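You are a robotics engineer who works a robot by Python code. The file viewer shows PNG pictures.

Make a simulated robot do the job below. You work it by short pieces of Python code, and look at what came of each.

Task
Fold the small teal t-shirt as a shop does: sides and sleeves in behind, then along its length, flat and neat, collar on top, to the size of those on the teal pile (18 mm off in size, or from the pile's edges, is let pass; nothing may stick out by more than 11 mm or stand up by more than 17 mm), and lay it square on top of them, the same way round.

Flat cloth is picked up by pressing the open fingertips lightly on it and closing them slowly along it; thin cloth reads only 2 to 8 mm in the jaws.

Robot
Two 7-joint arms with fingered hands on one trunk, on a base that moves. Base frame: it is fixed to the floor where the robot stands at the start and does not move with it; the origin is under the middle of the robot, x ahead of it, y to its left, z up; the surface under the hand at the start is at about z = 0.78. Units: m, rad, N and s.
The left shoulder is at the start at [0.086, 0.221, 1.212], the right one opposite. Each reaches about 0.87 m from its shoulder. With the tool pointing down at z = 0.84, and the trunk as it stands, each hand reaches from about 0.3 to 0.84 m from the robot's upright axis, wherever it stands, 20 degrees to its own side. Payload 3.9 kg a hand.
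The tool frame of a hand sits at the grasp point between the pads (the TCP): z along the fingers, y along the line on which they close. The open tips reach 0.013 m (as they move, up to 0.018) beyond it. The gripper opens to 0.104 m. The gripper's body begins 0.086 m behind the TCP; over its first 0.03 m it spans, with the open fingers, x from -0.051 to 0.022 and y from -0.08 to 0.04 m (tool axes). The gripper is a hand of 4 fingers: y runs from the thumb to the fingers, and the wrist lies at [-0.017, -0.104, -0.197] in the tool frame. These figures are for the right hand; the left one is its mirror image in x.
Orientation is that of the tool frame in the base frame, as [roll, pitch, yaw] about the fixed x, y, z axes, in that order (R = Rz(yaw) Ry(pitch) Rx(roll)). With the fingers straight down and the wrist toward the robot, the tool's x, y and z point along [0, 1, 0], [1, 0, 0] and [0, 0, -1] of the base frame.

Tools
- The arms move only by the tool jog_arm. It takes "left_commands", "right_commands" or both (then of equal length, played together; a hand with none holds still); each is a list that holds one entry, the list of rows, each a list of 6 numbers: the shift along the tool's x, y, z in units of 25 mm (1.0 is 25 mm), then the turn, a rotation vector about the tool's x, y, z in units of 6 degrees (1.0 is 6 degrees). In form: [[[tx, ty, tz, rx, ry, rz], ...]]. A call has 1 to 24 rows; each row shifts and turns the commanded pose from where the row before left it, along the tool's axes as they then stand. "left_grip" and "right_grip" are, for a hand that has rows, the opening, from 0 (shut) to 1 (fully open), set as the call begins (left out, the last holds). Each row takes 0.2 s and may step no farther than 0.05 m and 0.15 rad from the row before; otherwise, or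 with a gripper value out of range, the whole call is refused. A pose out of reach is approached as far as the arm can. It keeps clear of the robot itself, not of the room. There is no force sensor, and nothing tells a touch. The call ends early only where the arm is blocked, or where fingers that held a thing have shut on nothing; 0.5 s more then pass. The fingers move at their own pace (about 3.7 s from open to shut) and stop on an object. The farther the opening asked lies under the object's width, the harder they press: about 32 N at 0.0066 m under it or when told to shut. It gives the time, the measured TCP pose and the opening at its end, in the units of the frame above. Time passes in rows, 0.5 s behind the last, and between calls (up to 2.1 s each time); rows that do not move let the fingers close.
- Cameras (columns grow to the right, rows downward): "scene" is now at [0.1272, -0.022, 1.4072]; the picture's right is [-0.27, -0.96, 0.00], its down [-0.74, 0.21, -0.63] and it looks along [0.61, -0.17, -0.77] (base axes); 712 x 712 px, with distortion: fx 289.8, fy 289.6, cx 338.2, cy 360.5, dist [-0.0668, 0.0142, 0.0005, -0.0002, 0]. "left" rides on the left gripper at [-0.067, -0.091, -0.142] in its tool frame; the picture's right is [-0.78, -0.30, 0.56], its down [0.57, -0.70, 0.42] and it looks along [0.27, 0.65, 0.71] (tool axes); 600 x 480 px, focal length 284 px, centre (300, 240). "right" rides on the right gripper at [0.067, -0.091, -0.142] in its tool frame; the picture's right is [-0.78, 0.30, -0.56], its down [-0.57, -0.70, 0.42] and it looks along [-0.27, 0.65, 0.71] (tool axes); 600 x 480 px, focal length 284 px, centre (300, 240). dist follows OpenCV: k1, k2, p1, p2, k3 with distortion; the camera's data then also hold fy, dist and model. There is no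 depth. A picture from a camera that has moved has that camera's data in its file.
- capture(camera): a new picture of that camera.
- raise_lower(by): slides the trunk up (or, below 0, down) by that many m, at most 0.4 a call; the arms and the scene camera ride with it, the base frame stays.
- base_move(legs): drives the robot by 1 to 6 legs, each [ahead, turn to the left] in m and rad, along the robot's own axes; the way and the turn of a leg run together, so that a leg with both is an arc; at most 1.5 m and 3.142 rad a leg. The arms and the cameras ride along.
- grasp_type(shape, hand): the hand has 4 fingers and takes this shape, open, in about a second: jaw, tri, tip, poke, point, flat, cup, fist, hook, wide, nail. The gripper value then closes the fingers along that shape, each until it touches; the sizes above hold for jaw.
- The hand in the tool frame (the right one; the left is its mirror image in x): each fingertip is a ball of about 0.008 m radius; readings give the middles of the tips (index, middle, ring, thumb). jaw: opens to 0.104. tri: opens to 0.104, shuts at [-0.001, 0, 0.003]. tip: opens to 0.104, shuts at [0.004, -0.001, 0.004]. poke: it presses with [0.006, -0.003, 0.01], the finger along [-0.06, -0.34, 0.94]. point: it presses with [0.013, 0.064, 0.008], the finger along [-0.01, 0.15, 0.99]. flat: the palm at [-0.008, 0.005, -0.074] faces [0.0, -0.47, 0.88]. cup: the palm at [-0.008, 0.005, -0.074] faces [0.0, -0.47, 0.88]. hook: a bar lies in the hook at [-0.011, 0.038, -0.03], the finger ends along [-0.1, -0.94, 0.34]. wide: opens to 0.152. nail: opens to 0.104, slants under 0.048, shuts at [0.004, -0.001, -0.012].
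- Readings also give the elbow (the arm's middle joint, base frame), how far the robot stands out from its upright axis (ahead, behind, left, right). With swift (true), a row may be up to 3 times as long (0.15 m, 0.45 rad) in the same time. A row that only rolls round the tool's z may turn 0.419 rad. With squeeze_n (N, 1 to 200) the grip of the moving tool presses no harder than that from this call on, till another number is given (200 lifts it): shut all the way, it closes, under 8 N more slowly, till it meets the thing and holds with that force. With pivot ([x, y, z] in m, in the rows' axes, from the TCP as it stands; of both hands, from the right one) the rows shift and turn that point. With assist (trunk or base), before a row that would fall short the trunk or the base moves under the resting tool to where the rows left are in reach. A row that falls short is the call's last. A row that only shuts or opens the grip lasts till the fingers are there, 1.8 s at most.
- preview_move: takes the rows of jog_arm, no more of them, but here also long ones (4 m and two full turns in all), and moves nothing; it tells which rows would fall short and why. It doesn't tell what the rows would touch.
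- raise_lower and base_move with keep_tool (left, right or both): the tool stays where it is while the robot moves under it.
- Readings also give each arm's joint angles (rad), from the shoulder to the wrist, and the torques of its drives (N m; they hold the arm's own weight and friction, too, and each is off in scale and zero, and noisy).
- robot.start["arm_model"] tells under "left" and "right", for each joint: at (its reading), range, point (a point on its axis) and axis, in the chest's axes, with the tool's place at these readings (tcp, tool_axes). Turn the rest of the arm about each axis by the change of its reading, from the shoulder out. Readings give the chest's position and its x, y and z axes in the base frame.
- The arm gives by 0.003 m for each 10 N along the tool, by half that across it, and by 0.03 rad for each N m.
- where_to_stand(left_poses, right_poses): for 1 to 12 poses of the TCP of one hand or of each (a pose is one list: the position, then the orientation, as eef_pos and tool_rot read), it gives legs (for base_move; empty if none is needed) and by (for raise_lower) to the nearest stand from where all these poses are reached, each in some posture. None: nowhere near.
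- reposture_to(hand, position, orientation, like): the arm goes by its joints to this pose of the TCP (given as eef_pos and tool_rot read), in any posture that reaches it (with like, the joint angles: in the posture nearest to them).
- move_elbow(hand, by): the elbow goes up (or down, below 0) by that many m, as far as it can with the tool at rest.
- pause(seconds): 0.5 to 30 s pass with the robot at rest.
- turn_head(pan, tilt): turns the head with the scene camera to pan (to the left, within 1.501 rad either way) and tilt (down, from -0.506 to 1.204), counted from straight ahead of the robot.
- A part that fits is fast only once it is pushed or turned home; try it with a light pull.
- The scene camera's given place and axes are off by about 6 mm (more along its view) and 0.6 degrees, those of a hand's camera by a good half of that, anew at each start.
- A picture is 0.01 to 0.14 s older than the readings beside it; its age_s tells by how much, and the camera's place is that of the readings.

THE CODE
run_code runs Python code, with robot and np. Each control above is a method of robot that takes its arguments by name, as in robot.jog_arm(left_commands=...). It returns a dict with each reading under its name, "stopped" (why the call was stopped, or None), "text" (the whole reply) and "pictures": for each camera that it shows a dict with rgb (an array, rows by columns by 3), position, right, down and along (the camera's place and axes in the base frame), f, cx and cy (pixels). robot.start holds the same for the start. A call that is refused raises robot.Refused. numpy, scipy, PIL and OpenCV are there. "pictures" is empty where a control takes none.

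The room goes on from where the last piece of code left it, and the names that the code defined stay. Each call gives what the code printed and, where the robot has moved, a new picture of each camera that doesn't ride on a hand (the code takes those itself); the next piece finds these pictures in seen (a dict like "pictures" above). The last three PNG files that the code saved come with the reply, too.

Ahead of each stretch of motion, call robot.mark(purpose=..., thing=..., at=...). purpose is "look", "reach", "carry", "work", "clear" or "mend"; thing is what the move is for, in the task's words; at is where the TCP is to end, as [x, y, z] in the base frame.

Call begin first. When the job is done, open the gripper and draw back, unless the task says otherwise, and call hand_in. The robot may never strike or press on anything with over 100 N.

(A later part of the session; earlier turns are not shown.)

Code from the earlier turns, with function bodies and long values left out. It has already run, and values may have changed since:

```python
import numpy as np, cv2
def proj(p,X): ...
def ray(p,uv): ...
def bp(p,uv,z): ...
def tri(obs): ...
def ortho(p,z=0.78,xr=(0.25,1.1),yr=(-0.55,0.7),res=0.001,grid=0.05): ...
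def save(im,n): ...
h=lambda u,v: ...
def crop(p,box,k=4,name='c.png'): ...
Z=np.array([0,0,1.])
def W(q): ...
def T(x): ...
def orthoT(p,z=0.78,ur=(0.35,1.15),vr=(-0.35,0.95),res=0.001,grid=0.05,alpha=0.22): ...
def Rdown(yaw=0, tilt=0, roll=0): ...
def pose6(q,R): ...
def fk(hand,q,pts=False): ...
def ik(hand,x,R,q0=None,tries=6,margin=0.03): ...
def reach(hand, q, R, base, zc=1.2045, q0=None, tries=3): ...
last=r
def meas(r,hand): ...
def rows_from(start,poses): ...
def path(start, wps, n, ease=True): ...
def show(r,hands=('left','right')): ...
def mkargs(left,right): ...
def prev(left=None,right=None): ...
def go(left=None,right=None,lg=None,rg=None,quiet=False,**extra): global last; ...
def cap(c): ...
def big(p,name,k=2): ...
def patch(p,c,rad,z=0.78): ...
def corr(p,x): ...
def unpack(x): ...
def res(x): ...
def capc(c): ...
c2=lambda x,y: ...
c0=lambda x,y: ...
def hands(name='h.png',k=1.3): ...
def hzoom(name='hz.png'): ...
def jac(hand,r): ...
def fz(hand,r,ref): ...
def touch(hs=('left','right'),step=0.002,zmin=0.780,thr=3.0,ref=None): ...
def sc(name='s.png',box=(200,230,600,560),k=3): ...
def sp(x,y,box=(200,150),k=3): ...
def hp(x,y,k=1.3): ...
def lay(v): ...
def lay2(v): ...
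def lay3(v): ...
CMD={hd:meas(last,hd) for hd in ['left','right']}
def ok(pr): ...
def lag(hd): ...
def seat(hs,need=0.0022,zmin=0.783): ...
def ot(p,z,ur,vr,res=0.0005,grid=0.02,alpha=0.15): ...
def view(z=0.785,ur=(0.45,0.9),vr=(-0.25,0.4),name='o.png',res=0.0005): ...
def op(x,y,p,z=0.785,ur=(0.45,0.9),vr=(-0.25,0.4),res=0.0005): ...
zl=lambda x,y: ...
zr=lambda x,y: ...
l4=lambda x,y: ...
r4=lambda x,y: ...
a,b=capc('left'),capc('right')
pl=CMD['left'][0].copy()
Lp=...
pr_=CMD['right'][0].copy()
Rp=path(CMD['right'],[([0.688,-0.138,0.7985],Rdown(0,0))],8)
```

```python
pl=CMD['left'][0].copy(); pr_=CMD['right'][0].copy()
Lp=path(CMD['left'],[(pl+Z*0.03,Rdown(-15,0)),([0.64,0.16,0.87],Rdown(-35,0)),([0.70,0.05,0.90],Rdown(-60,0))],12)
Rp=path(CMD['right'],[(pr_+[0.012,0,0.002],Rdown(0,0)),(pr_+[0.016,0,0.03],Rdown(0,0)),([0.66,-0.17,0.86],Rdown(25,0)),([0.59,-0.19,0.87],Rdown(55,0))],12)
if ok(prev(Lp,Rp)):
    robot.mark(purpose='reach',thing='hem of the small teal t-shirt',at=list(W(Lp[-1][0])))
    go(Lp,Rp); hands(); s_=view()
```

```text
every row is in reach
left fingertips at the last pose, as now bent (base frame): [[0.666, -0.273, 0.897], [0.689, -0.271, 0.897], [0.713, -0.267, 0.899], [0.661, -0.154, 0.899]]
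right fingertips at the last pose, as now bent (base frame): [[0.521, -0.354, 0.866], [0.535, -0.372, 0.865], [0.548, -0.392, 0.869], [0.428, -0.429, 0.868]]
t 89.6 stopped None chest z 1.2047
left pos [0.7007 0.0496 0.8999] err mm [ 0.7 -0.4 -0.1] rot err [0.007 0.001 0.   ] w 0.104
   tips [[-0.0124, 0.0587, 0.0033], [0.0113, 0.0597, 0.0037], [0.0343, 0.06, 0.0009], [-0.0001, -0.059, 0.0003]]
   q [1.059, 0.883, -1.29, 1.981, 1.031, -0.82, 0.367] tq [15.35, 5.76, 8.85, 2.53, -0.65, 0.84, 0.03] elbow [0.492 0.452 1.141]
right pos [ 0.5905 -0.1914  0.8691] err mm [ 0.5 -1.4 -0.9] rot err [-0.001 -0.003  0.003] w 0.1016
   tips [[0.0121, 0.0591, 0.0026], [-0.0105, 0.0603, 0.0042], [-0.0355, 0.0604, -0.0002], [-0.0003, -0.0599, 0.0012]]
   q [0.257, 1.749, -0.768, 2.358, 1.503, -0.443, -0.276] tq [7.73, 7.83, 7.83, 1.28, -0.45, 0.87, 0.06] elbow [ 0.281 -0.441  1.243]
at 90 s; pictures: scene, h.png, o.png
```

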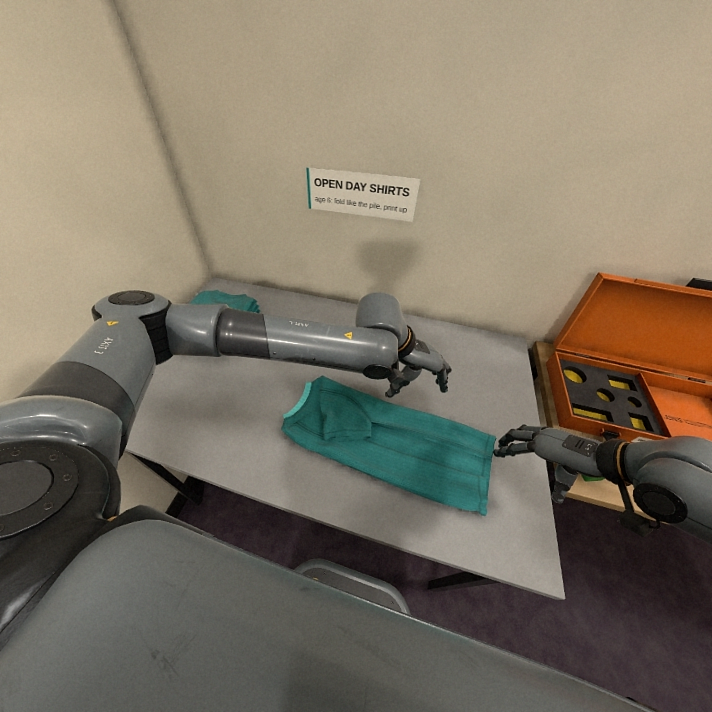

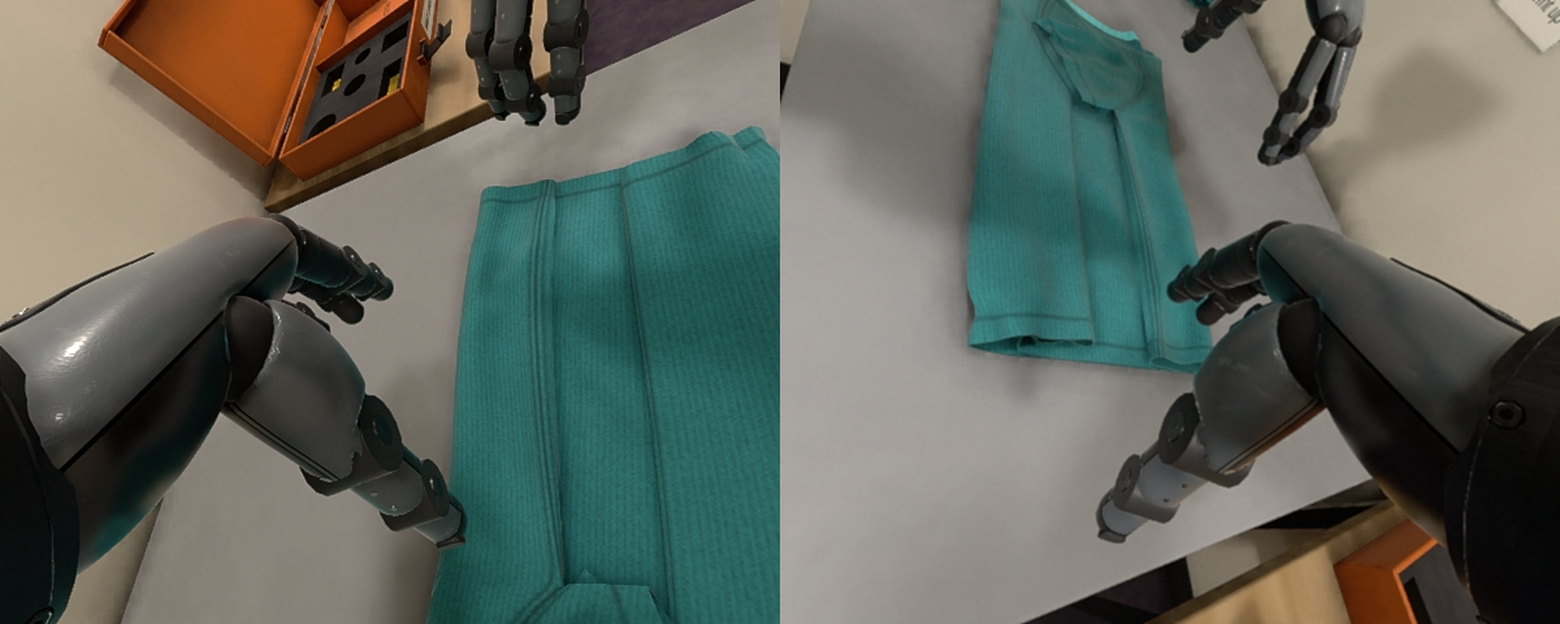

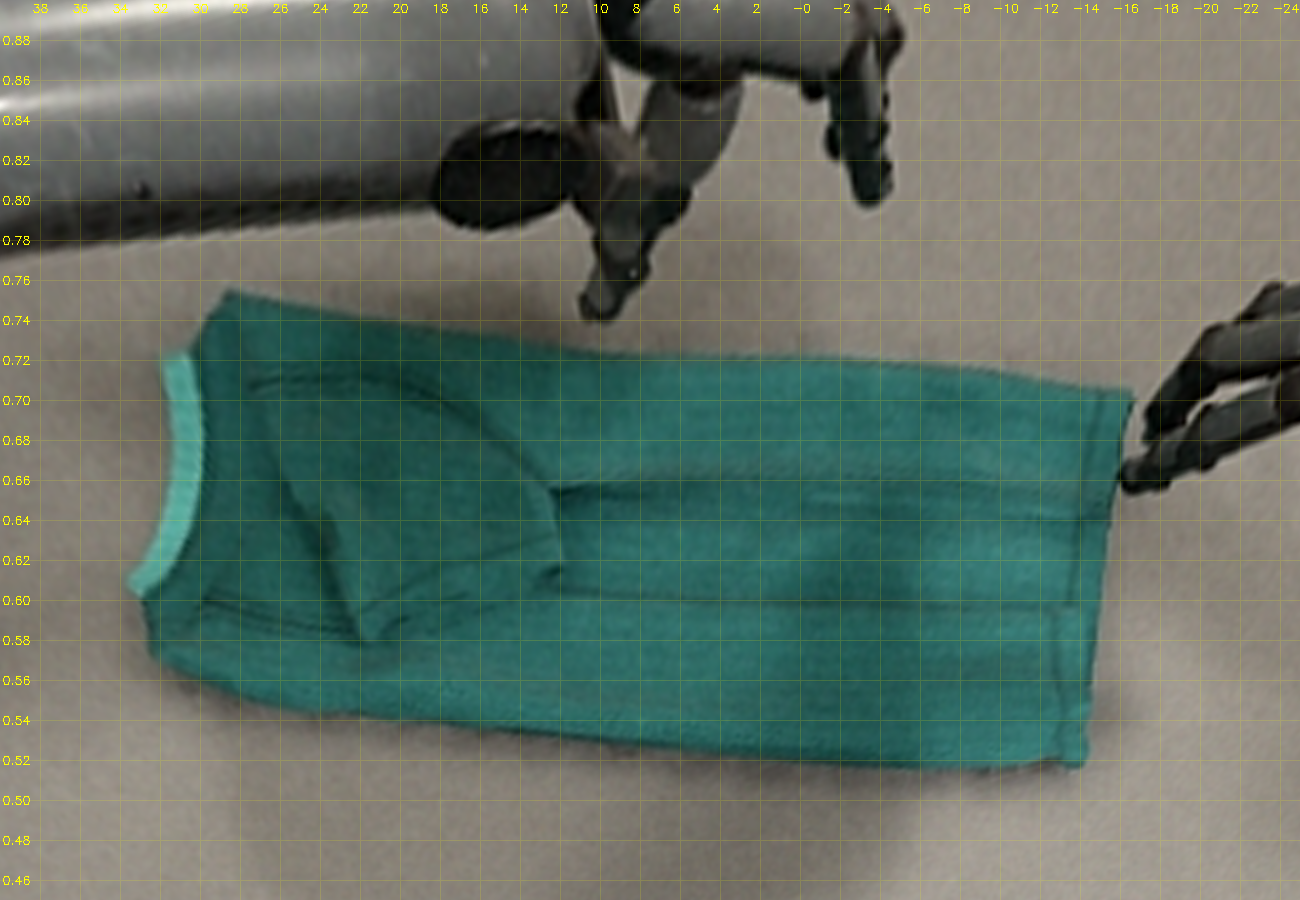

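```python
gl=np.array([0.678,-0.139,0]);gr=np.array([0.542,-0.122,0])
RL=Rdown(-96);RR=Rdown(84)
Lp=path(CMD['left'],[([0.69,-0.09,0.875],Rdown(-88)),(gl+Z*0.825,RL)],11)
Rp=path(CMD['right'],[([0.555,-0.145,0.86],Rdown(76)),(gr+Z*0.825,RR)],11)
def tripath(p0,pm,p1,Ra,Rb,Rc,n=24):
    p0,pm,p1=map(np.array,(p0,pm,p1))
    return path((p0,Ra),[(0.5*(p0+pm)+[0,0,0.004],Ra),(0.12*p0+0.88*pm,Rb),(0.88*pm+0.12*p1,Rb),(p1,Rc)],n)
L2=tripath(gl+Z*0.8,[0.695,0.07,0.975],[0.722,0.255,0.81],RL,Rdown(-96,5),Rdown(-99,25),12)
R2=tripath(gr+Z*0.8,[0.559,0.09,0.975],[0.587,0.277,0.81],RR,Rdown(84,0),Rdown(81,-15),12)
pr=prev(Lp+L2,Rp+R2)
if ok(pr):
    robot.mark(purpose='reach',thing='hem of the small teal t-shirt',at=list(W(Lp[-1][0])))
    go(Lp,Rp,lg=0.24,rg=0.24); a,b=hands()
    save(np.hstack([ot(a,0.787,(0.48,0.76),(-0.22,0.0),0.0003),ot(b,0.787,(0.48,0.76),(-0.22,0.0),0.0003)]),'o.png')
```

```text
every row is in reach
left fingertips at the last pose, as now bent (base frame): [[0.728, -0.072, 0.832], [0.747, -0.084, 0.832], [0.768, -0.096, 0.835], [0.794, 0.016, 0.784]]
right fingertips at the last pose, as now bent (base frame): [[0.667, 0.093, 0.791], [0.687, 0.082, 0.79], [0.708, 0.071, 0.794], [0.619, -0.011, 0.824]]
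t 92.2 stopped None chest z 1.2046
left pos [ 0.6795 -0.139   0.8244] err mm [ 1.5  0.  -0.6] rot err [0.005 0.002 0.001] w 0.0261
   tips [[-0.0081, 0.0196, 0.0037], [0.0109, 0.0197, 0.0039], [0.0309, 0.0204, 0.001], [0.0013, -0.0212, 0.0022]]
   q [1.201, 0.187, -1.34, 1.239, 1.531, -0.827, -0.532] tq [17.43, 2.02, 7.36, 2.6, -0.21, 0.71, -0.03] elbow [0.531 0.256 1.107]
right pos [ 0.5429 -0.1225  0.8236] err mm [ 0.9 -0.5 -1.4] rot err [-0.001  0.004 -0.   ] w 0.0252
   tips [[0.009, 0.0205, 0.0038], [-0.0111, 0.0197, 0.0043], [-0.0311, 0.0213, 0.0], [-0.0003, -0.0214, 0.0033]]
   q [0.321, 1.48, -0.852, 2.328, 1.585, -0.71, -0.766] tq [8.95, 6.94, 7.47, 3.66, -0.33, 0.65, 0.11] elbow [ 0.307 -0.436  1.169]
at 92 s; pictures: scene, h.png, o.png
```

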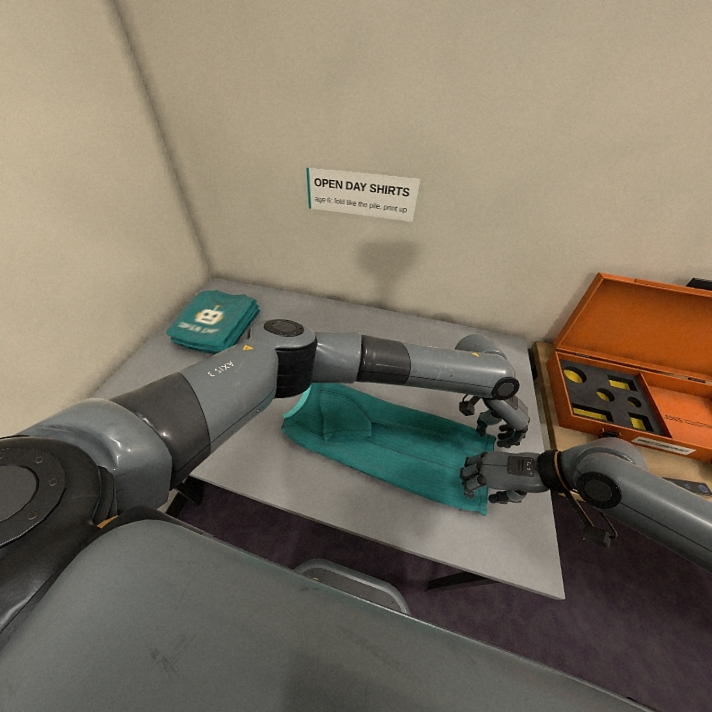

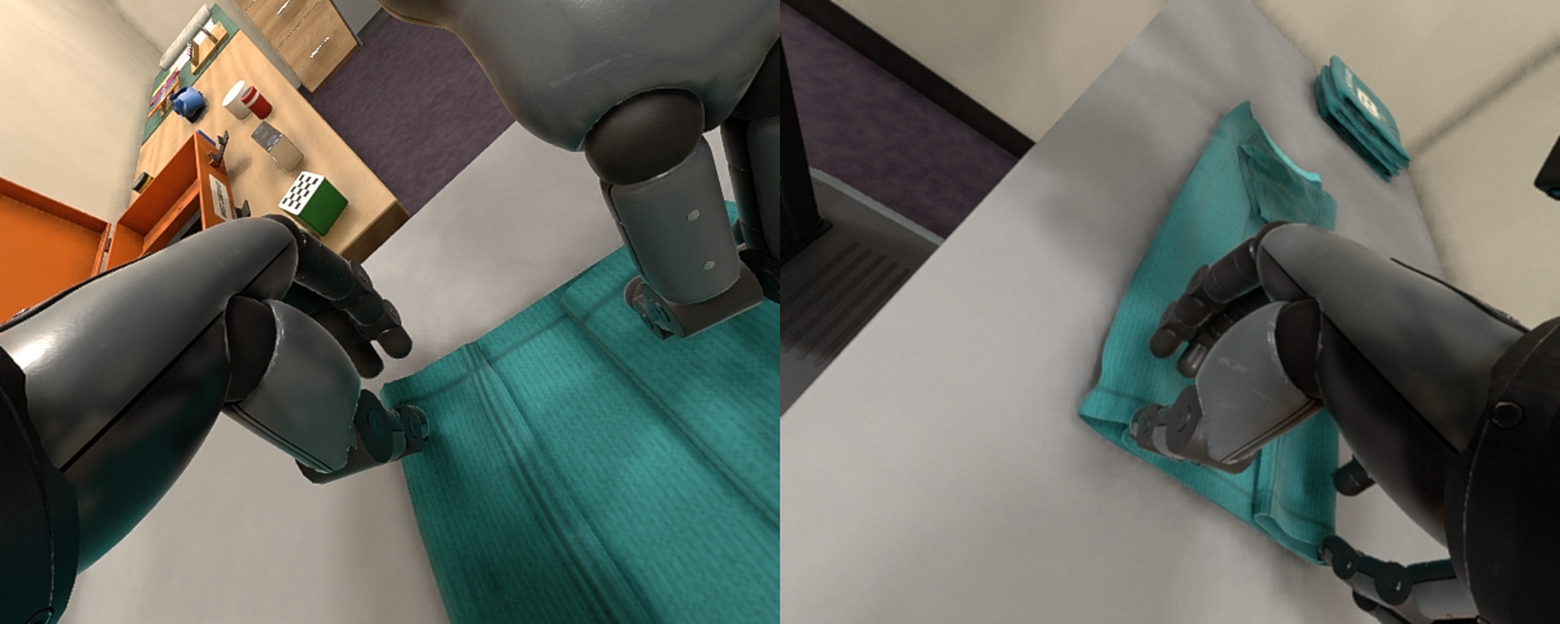

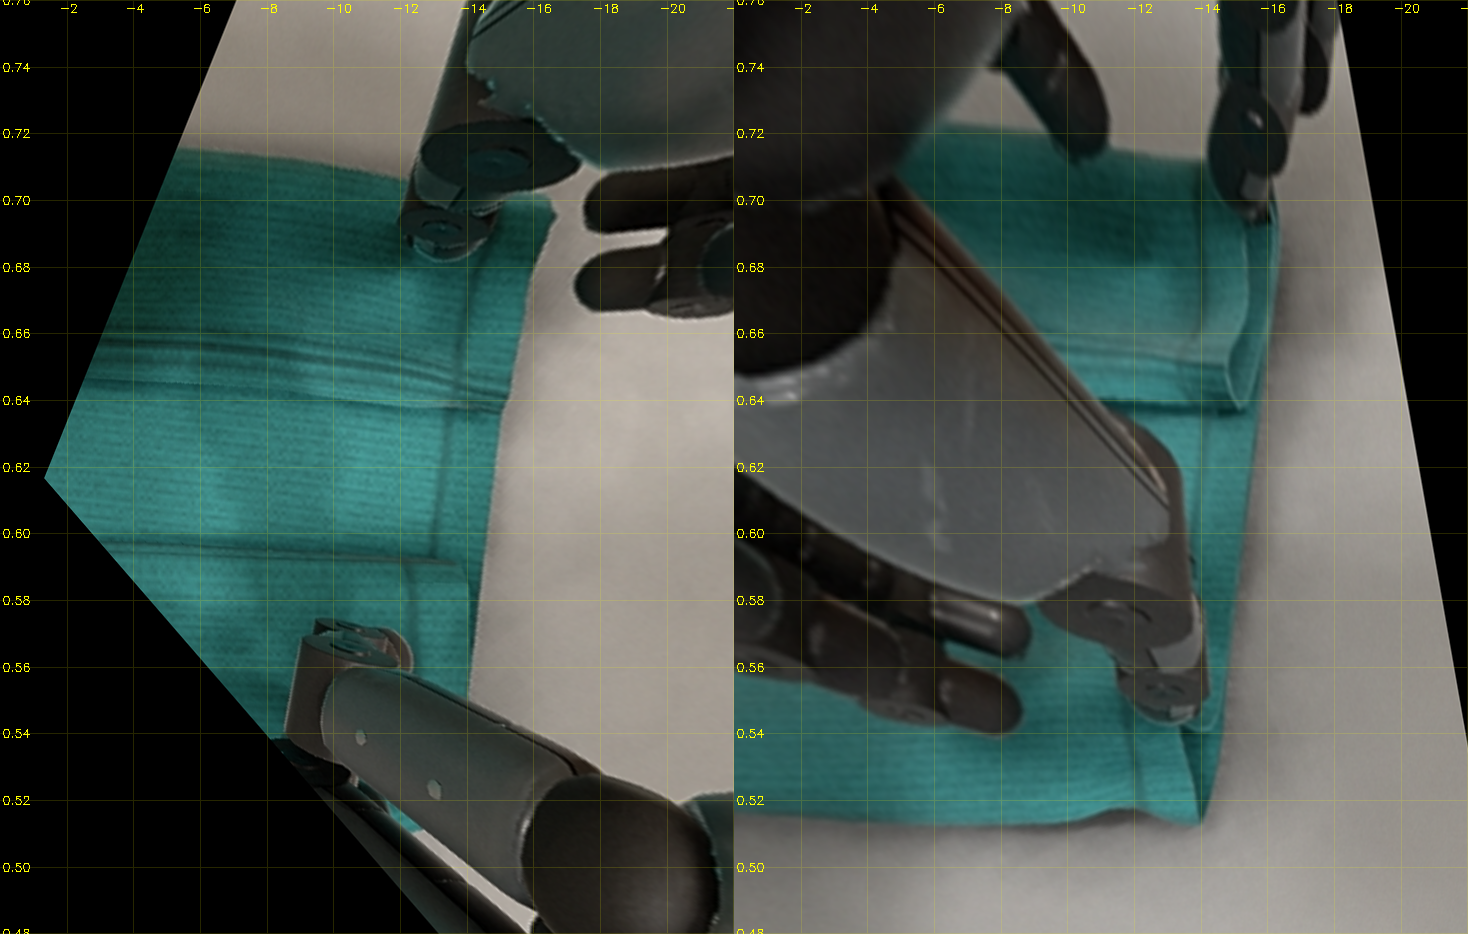

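```python
gl=np.array([0.674,-0.137,0]);gr=np.array([0.538,-0.122,0])
robot.mark(purpose='reach',thing='hem of the small teal t-shirt',at=list(W(gl+Z*0.793)))
go(path(CMD['left'],[(gl+Z*0.808,RL),(gl+Z*0.7925,RL)],5),path(CMD['right'],[(gr+Z*0.808,RR),(gr+Z*0.7925,RR)],5))
seat(['left','right'],need=0.002)
hzoom('h0.png')
robot.mark(purpose='work',thing='hem of the small teal t-shirt',at=list(W(CMD['left'][0])))
go([CMD['left']]*2,[CMD['right']]*2,lg=0,rg=0); hzoom(); s_=view()
```

```text
t 93.8 stopped None chest z 1.2051
left pos [ 0.6749 -0.1378  0.7956] err mm [ 0.9 -0.8  3.1] rot err [ 0.001 -0.005  0.001] w 0.0255
   tips [[-0.0081, 0.0196, 0.0037], [0.0109, 0.0197, 0.0039], [0.0309, 0.0204, 0.001], [0.001, -0.0225, 0.0027]]
   q [1.155, 0.154, -1.361, 1.189, 1.511, -0.789, -0.572] tq [13.91, 1.83, 4.17, 1.91, 0.06, 0.18, -0.02] elbow [0.524 0.25  1.092]
right pos [ 0.5388 -0.1216  0.7952] err mm [0.8 0.4 2.7] rot err [ 0.006 -0.001 -0.   ] w 0.0255
   tips [[0.0082, 0.0187, 0.0021], [-0.0113, 0.0193, 0.0031], [-0.0311, 0.0213, 0.0], [-0.0003, -0.0214, 0.0033]]
   q [0.316, 1.428, -0.925, 2.278, 1.525, -0.67, -0.789] tq [5.64, 6.78, 4.88, 2.1, -0.39, -0.04, -0.06] elbow [ 0.309 -0.433  1.154]
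{'left': (np.float64(0.7925), np.float64(0.0031)), 'right': (np.float64(0.7925), np.float64(0.0027))}
t 96.1 stopped None chest z 1.2049
left pos [ 0.6752 -0.1373  0.7954] err mm [ 1.2 -0.3  2.9] rot err [ 0.001 -0.005  0.001] w 0.0
   tips [[-0.007, 0.0023, 0.0037], [0.011, 0.0038, 0.0043], [0.0288, 0.0012, 0.0016], [0.0008, -0.0107, 0.0035]]
   q [1.155, 0.154, -1.361, 1.187, 1.511, -0.791, -0.574] tq [14.55, 2.07, 4.5, 2.19, -0.06, 0.16, -0.04] elbow [0.524 0.25  1.092]
right pos [ 0.5383 -0.1205  0.7958] err mm [0.3 1.5 3.3] rot err [ 0.003 -0.002 -0.   ] w 0.0
   tips [[0.0067, 0.0036, 0.0036], [-0.0107, 0.0069, 0.0036], [-0.03, 0.0009, -0.0006], [-0.0028, -0.0077, 0.0034]]
   q [0.316, 1.431, -0.923, 2.281, 1.522, -0.668, -0.785] tq [5.64, 7.41, 3.91, 1.11, -0.55, -0.47, -0.08] elbow [ 0.309 -0.433  1.154]
at 97 s; pictures: scene, h0.png, hz.png, o.png
```

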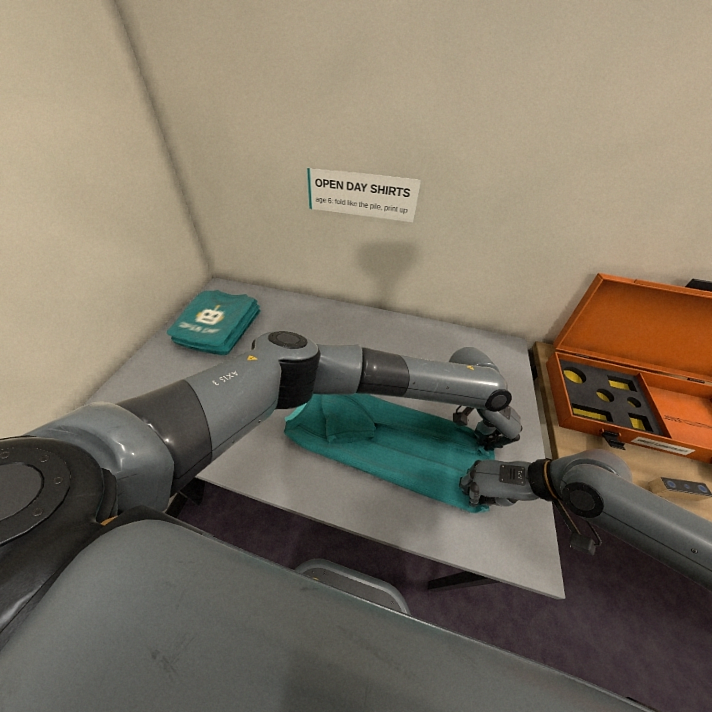

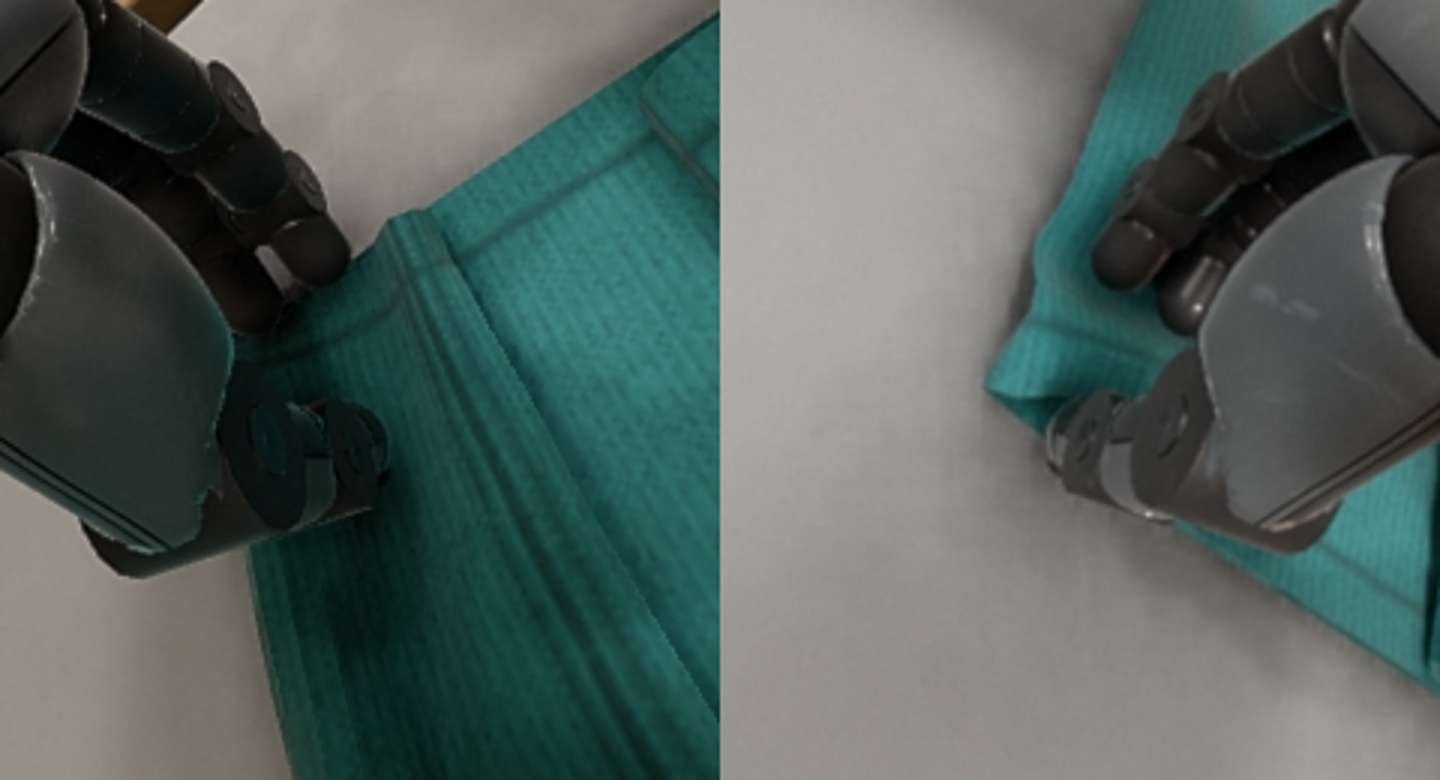

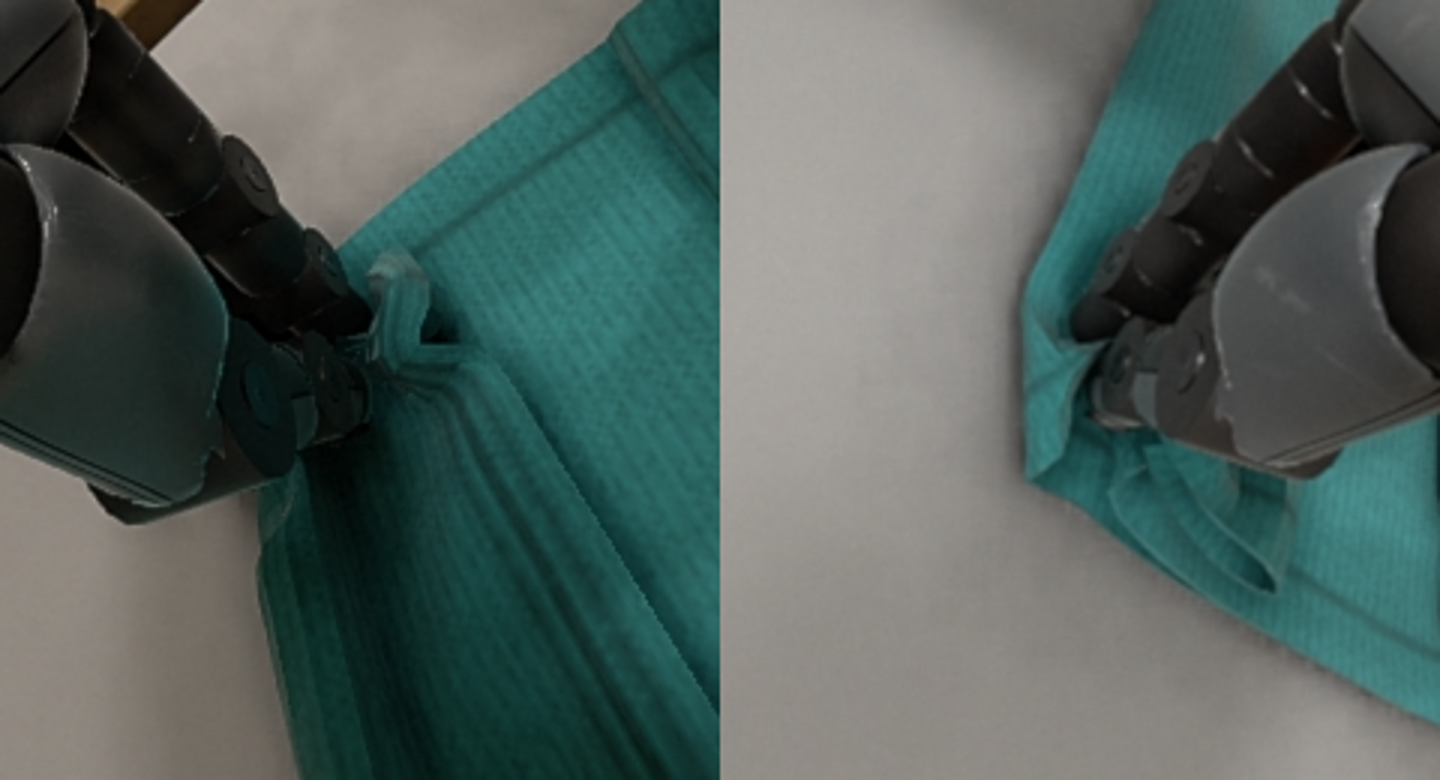

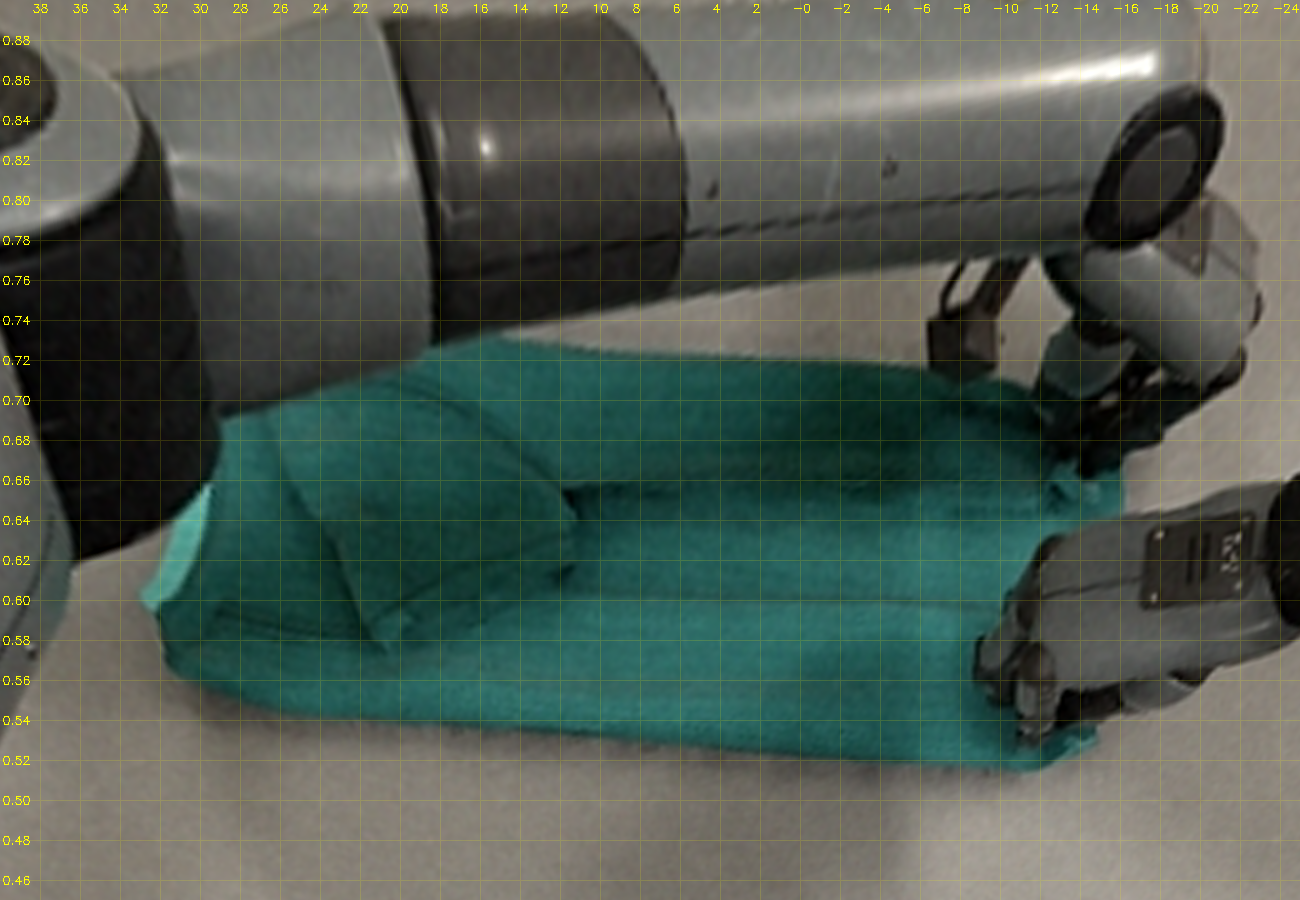

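```python
Lp=path(CMD['left'],[([0.676,-0.122,0.82],RL),([0.679,-0.09,0.855],RL)],6)
Rp=path(CMD['right'],[([0.539,-0.107,0.82],RR),([0.541,-0.075,0.855],RR)],6)
robot.mark(purpose='work',thing='hem of the small teal t-shirt',at=list(W(Lp[-1][0])))
go(Lp,Rp); hands(); hzoom(); sc(box=(340,360,580,560),k=5);
```

```text
t 98.5 stopped None chest z 1.2048
left pos [ 0.6803 -0.0907  0.8546] err mm [ 1.3 -0.7 -0.4] rot err [ 0.001 -0.004  0.003] w 0.0
   tips [[-0.007, 0.0023, 0.0037], [0.0113, 0.0026, 0.0036], [0.0288, 0.0012, 0.0016], [0.0012, -0.0103, 0.0029]]
   q [1.196, 0.389, -1.323, 1.475, 1.532, -0.848, -0.482] tq [18.25, 2.77, 8.26, 2.28, -0.13, 0.55, -0.08] elbow [0.538 0.313 1.121]
right pos [ 0.5422 -0.0768  0.8548] err mm [ 1.2 -1.8 -0.2] rot err [ 0.001  0.004 -0.   ] w 0.0
   tips [[0.007, 0.002, 0.0035], [-0.0109, 0.0076, 0.0047], [-0.0291, 0.0005, -0.0004], [-0.003, -0.0073, 0.0034]]
   q [0.405, 1.424, -0.876, 2.417, 1.447, -0.761, -0.541] tq [8.6, 6.24, 7.28, 3.84, -0.35, 0.85, 0.07] elbow [ 0.323 -0.431  1.16 ]
at 100 s; pictures: scene, h.png, hz.png, s.png
```

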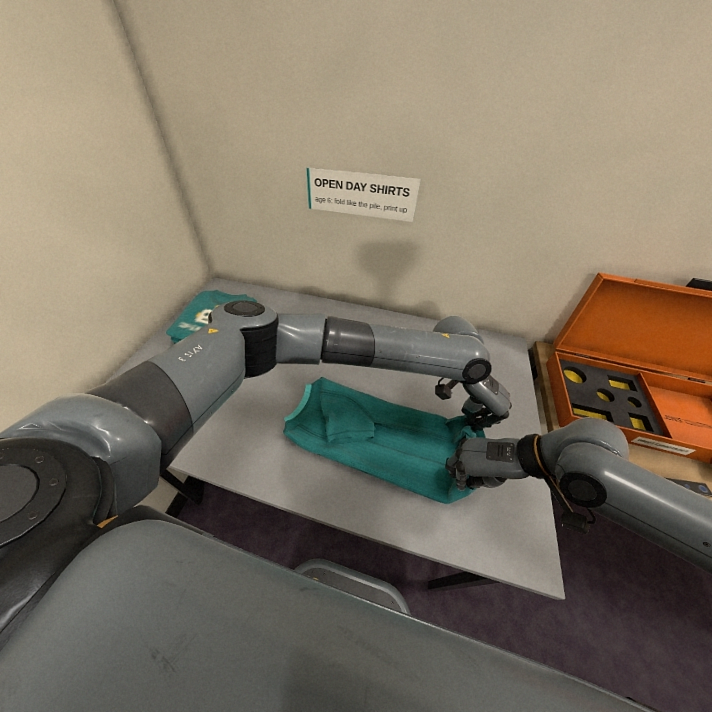

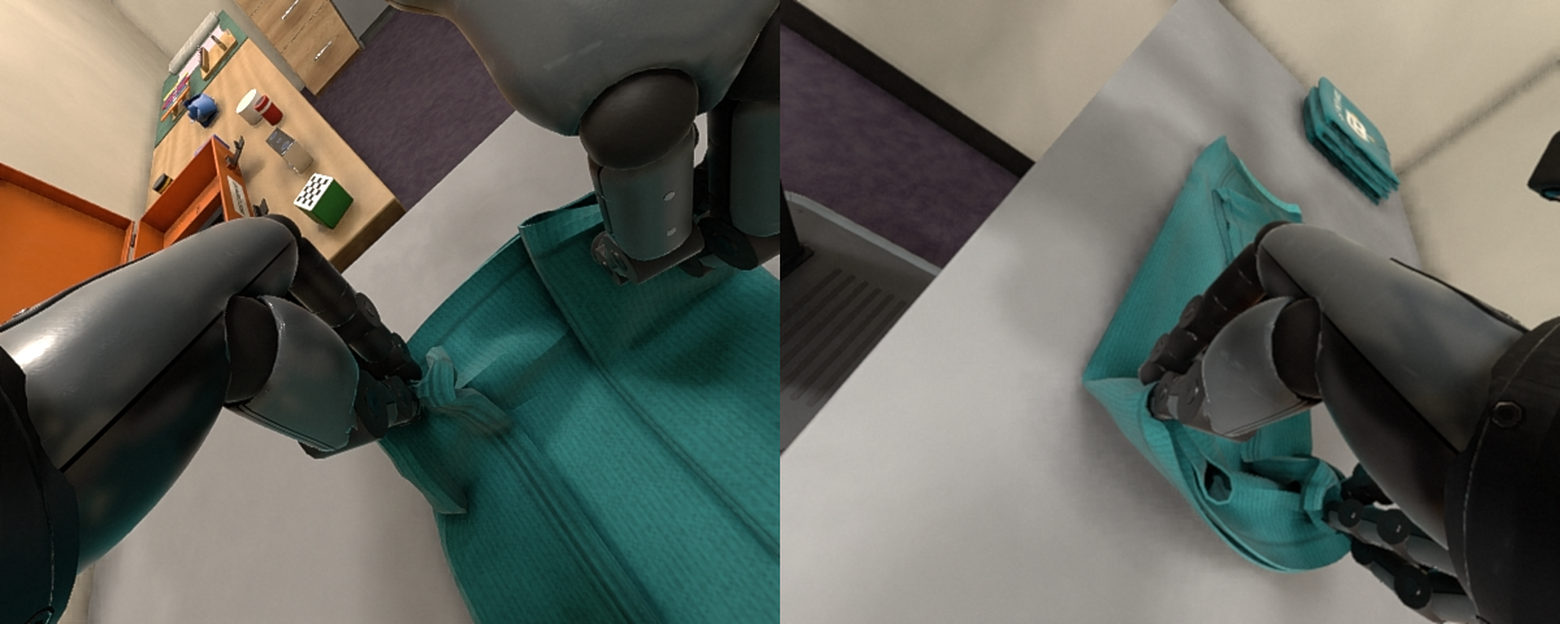

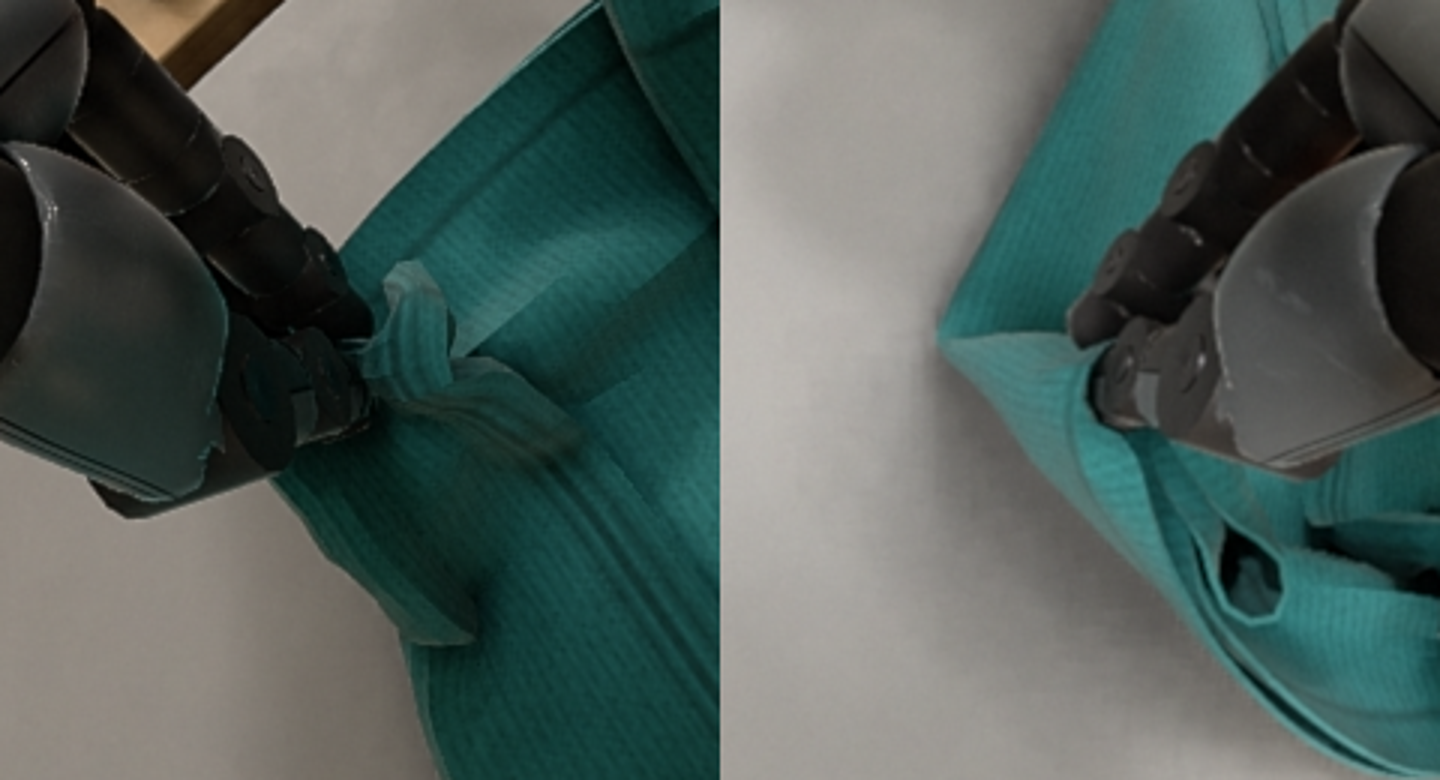

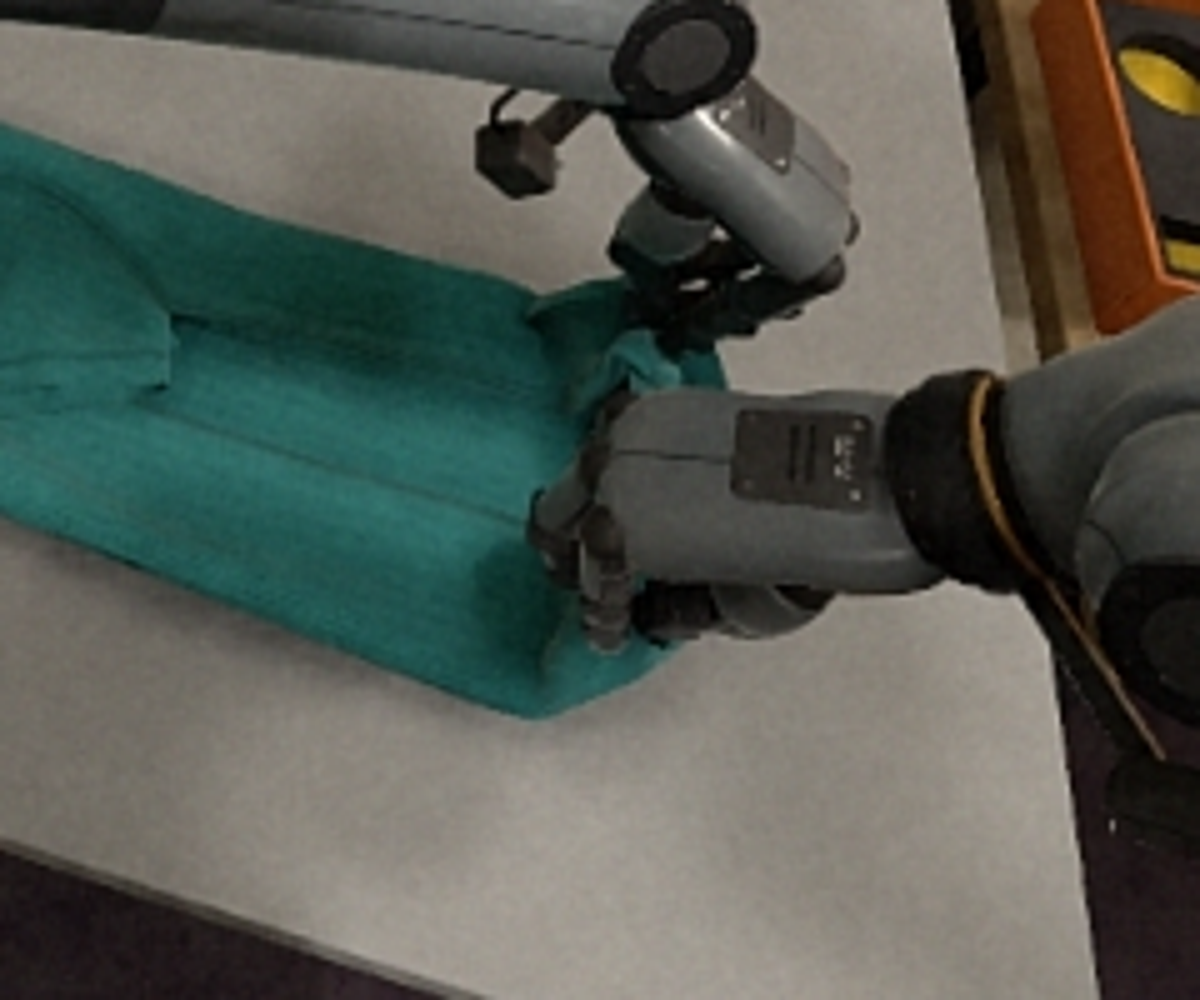

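```python
Lp=path(CMD['left'],[([0.676,-0.125,0.82],RL),([0.675,-0.143,0.799],RL)],6)
Rp=path(CMD['right'],[([0.539,-0.11,0.82],RR),([0.537,-0.128,0.799],RR)],6)
robot.mark(purpose='mend',thing='hem of the small teal t-shirt',at=list(W(Lp[-1][0])))
go(Lp,Rp,quiet=True)
go([CMD['left']],[CMD['right']],lg=0.36,rg=0.36,quiet=True)
Lp=path(CMD['left'],[([0.677,-0.143,0.815],RL),([0.686,-0.14,0.83],RL)],4)
Rp=path(CMD['right'],[([0.535,-0.128,0.815],RR),([0.529,-0.124,0.83],RR)],4)
go(Lp,Rp); a,b=hands(); hzoom()
save(np.hstack([ot(a,0.787,(0.48,0.76),(-0.22,0.0),0.0003),ot(b,0.787,(0.48,0.76),(-0.22,0.0),0.0003)]),'o.png')
```

```text
t 104.4 stopped None chest z 1.2044
left pos [ 0.6868 -0.1409  0.8297] err mm [ 0.8 -0.9 -0.3] rot err [ 0.001 -0.002  0.001] w 0.0384
   tips [[-0.009, 0.0272, 0.004], [0.0109, 0.027, 0.0046], [0.0318, 0.0274, -0.0002], [0.0005, -0.0283, 0.0028]]
   q [1.22, 0.176, -1.335, 1.21, 1.559, -0.831, -0.555] tq [18.37, 3.02, 7.4, 2.82, -0.12, 0.55, -0.04] elbow [0.532 0.251 1.111]
right pos [ 0.5301 -0.1252  0.8287] err mm [ 1.1 -1.2 -1.3] rot err [-0.001  0.004 -0.   ] w 0.0387
   tips [[0.0086, 0.026, 0.0027], [-0.0113, 0.0271, 0.0038], [-0.0322, 0.0275, 0.0017], [-0.0002, -0.0276, 0.003]]
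   q [0.305, 1.538, -0.852, 2.379, 1.595, -0.674, -0.764] tq [8.32, 6.41, 6.96, 3.07, -0.25, 0.57, 0.05] elbow [ 0.3   -0.439  1.184]
at 104 s; pictures: scene, h.png, hz.png, o.png
```

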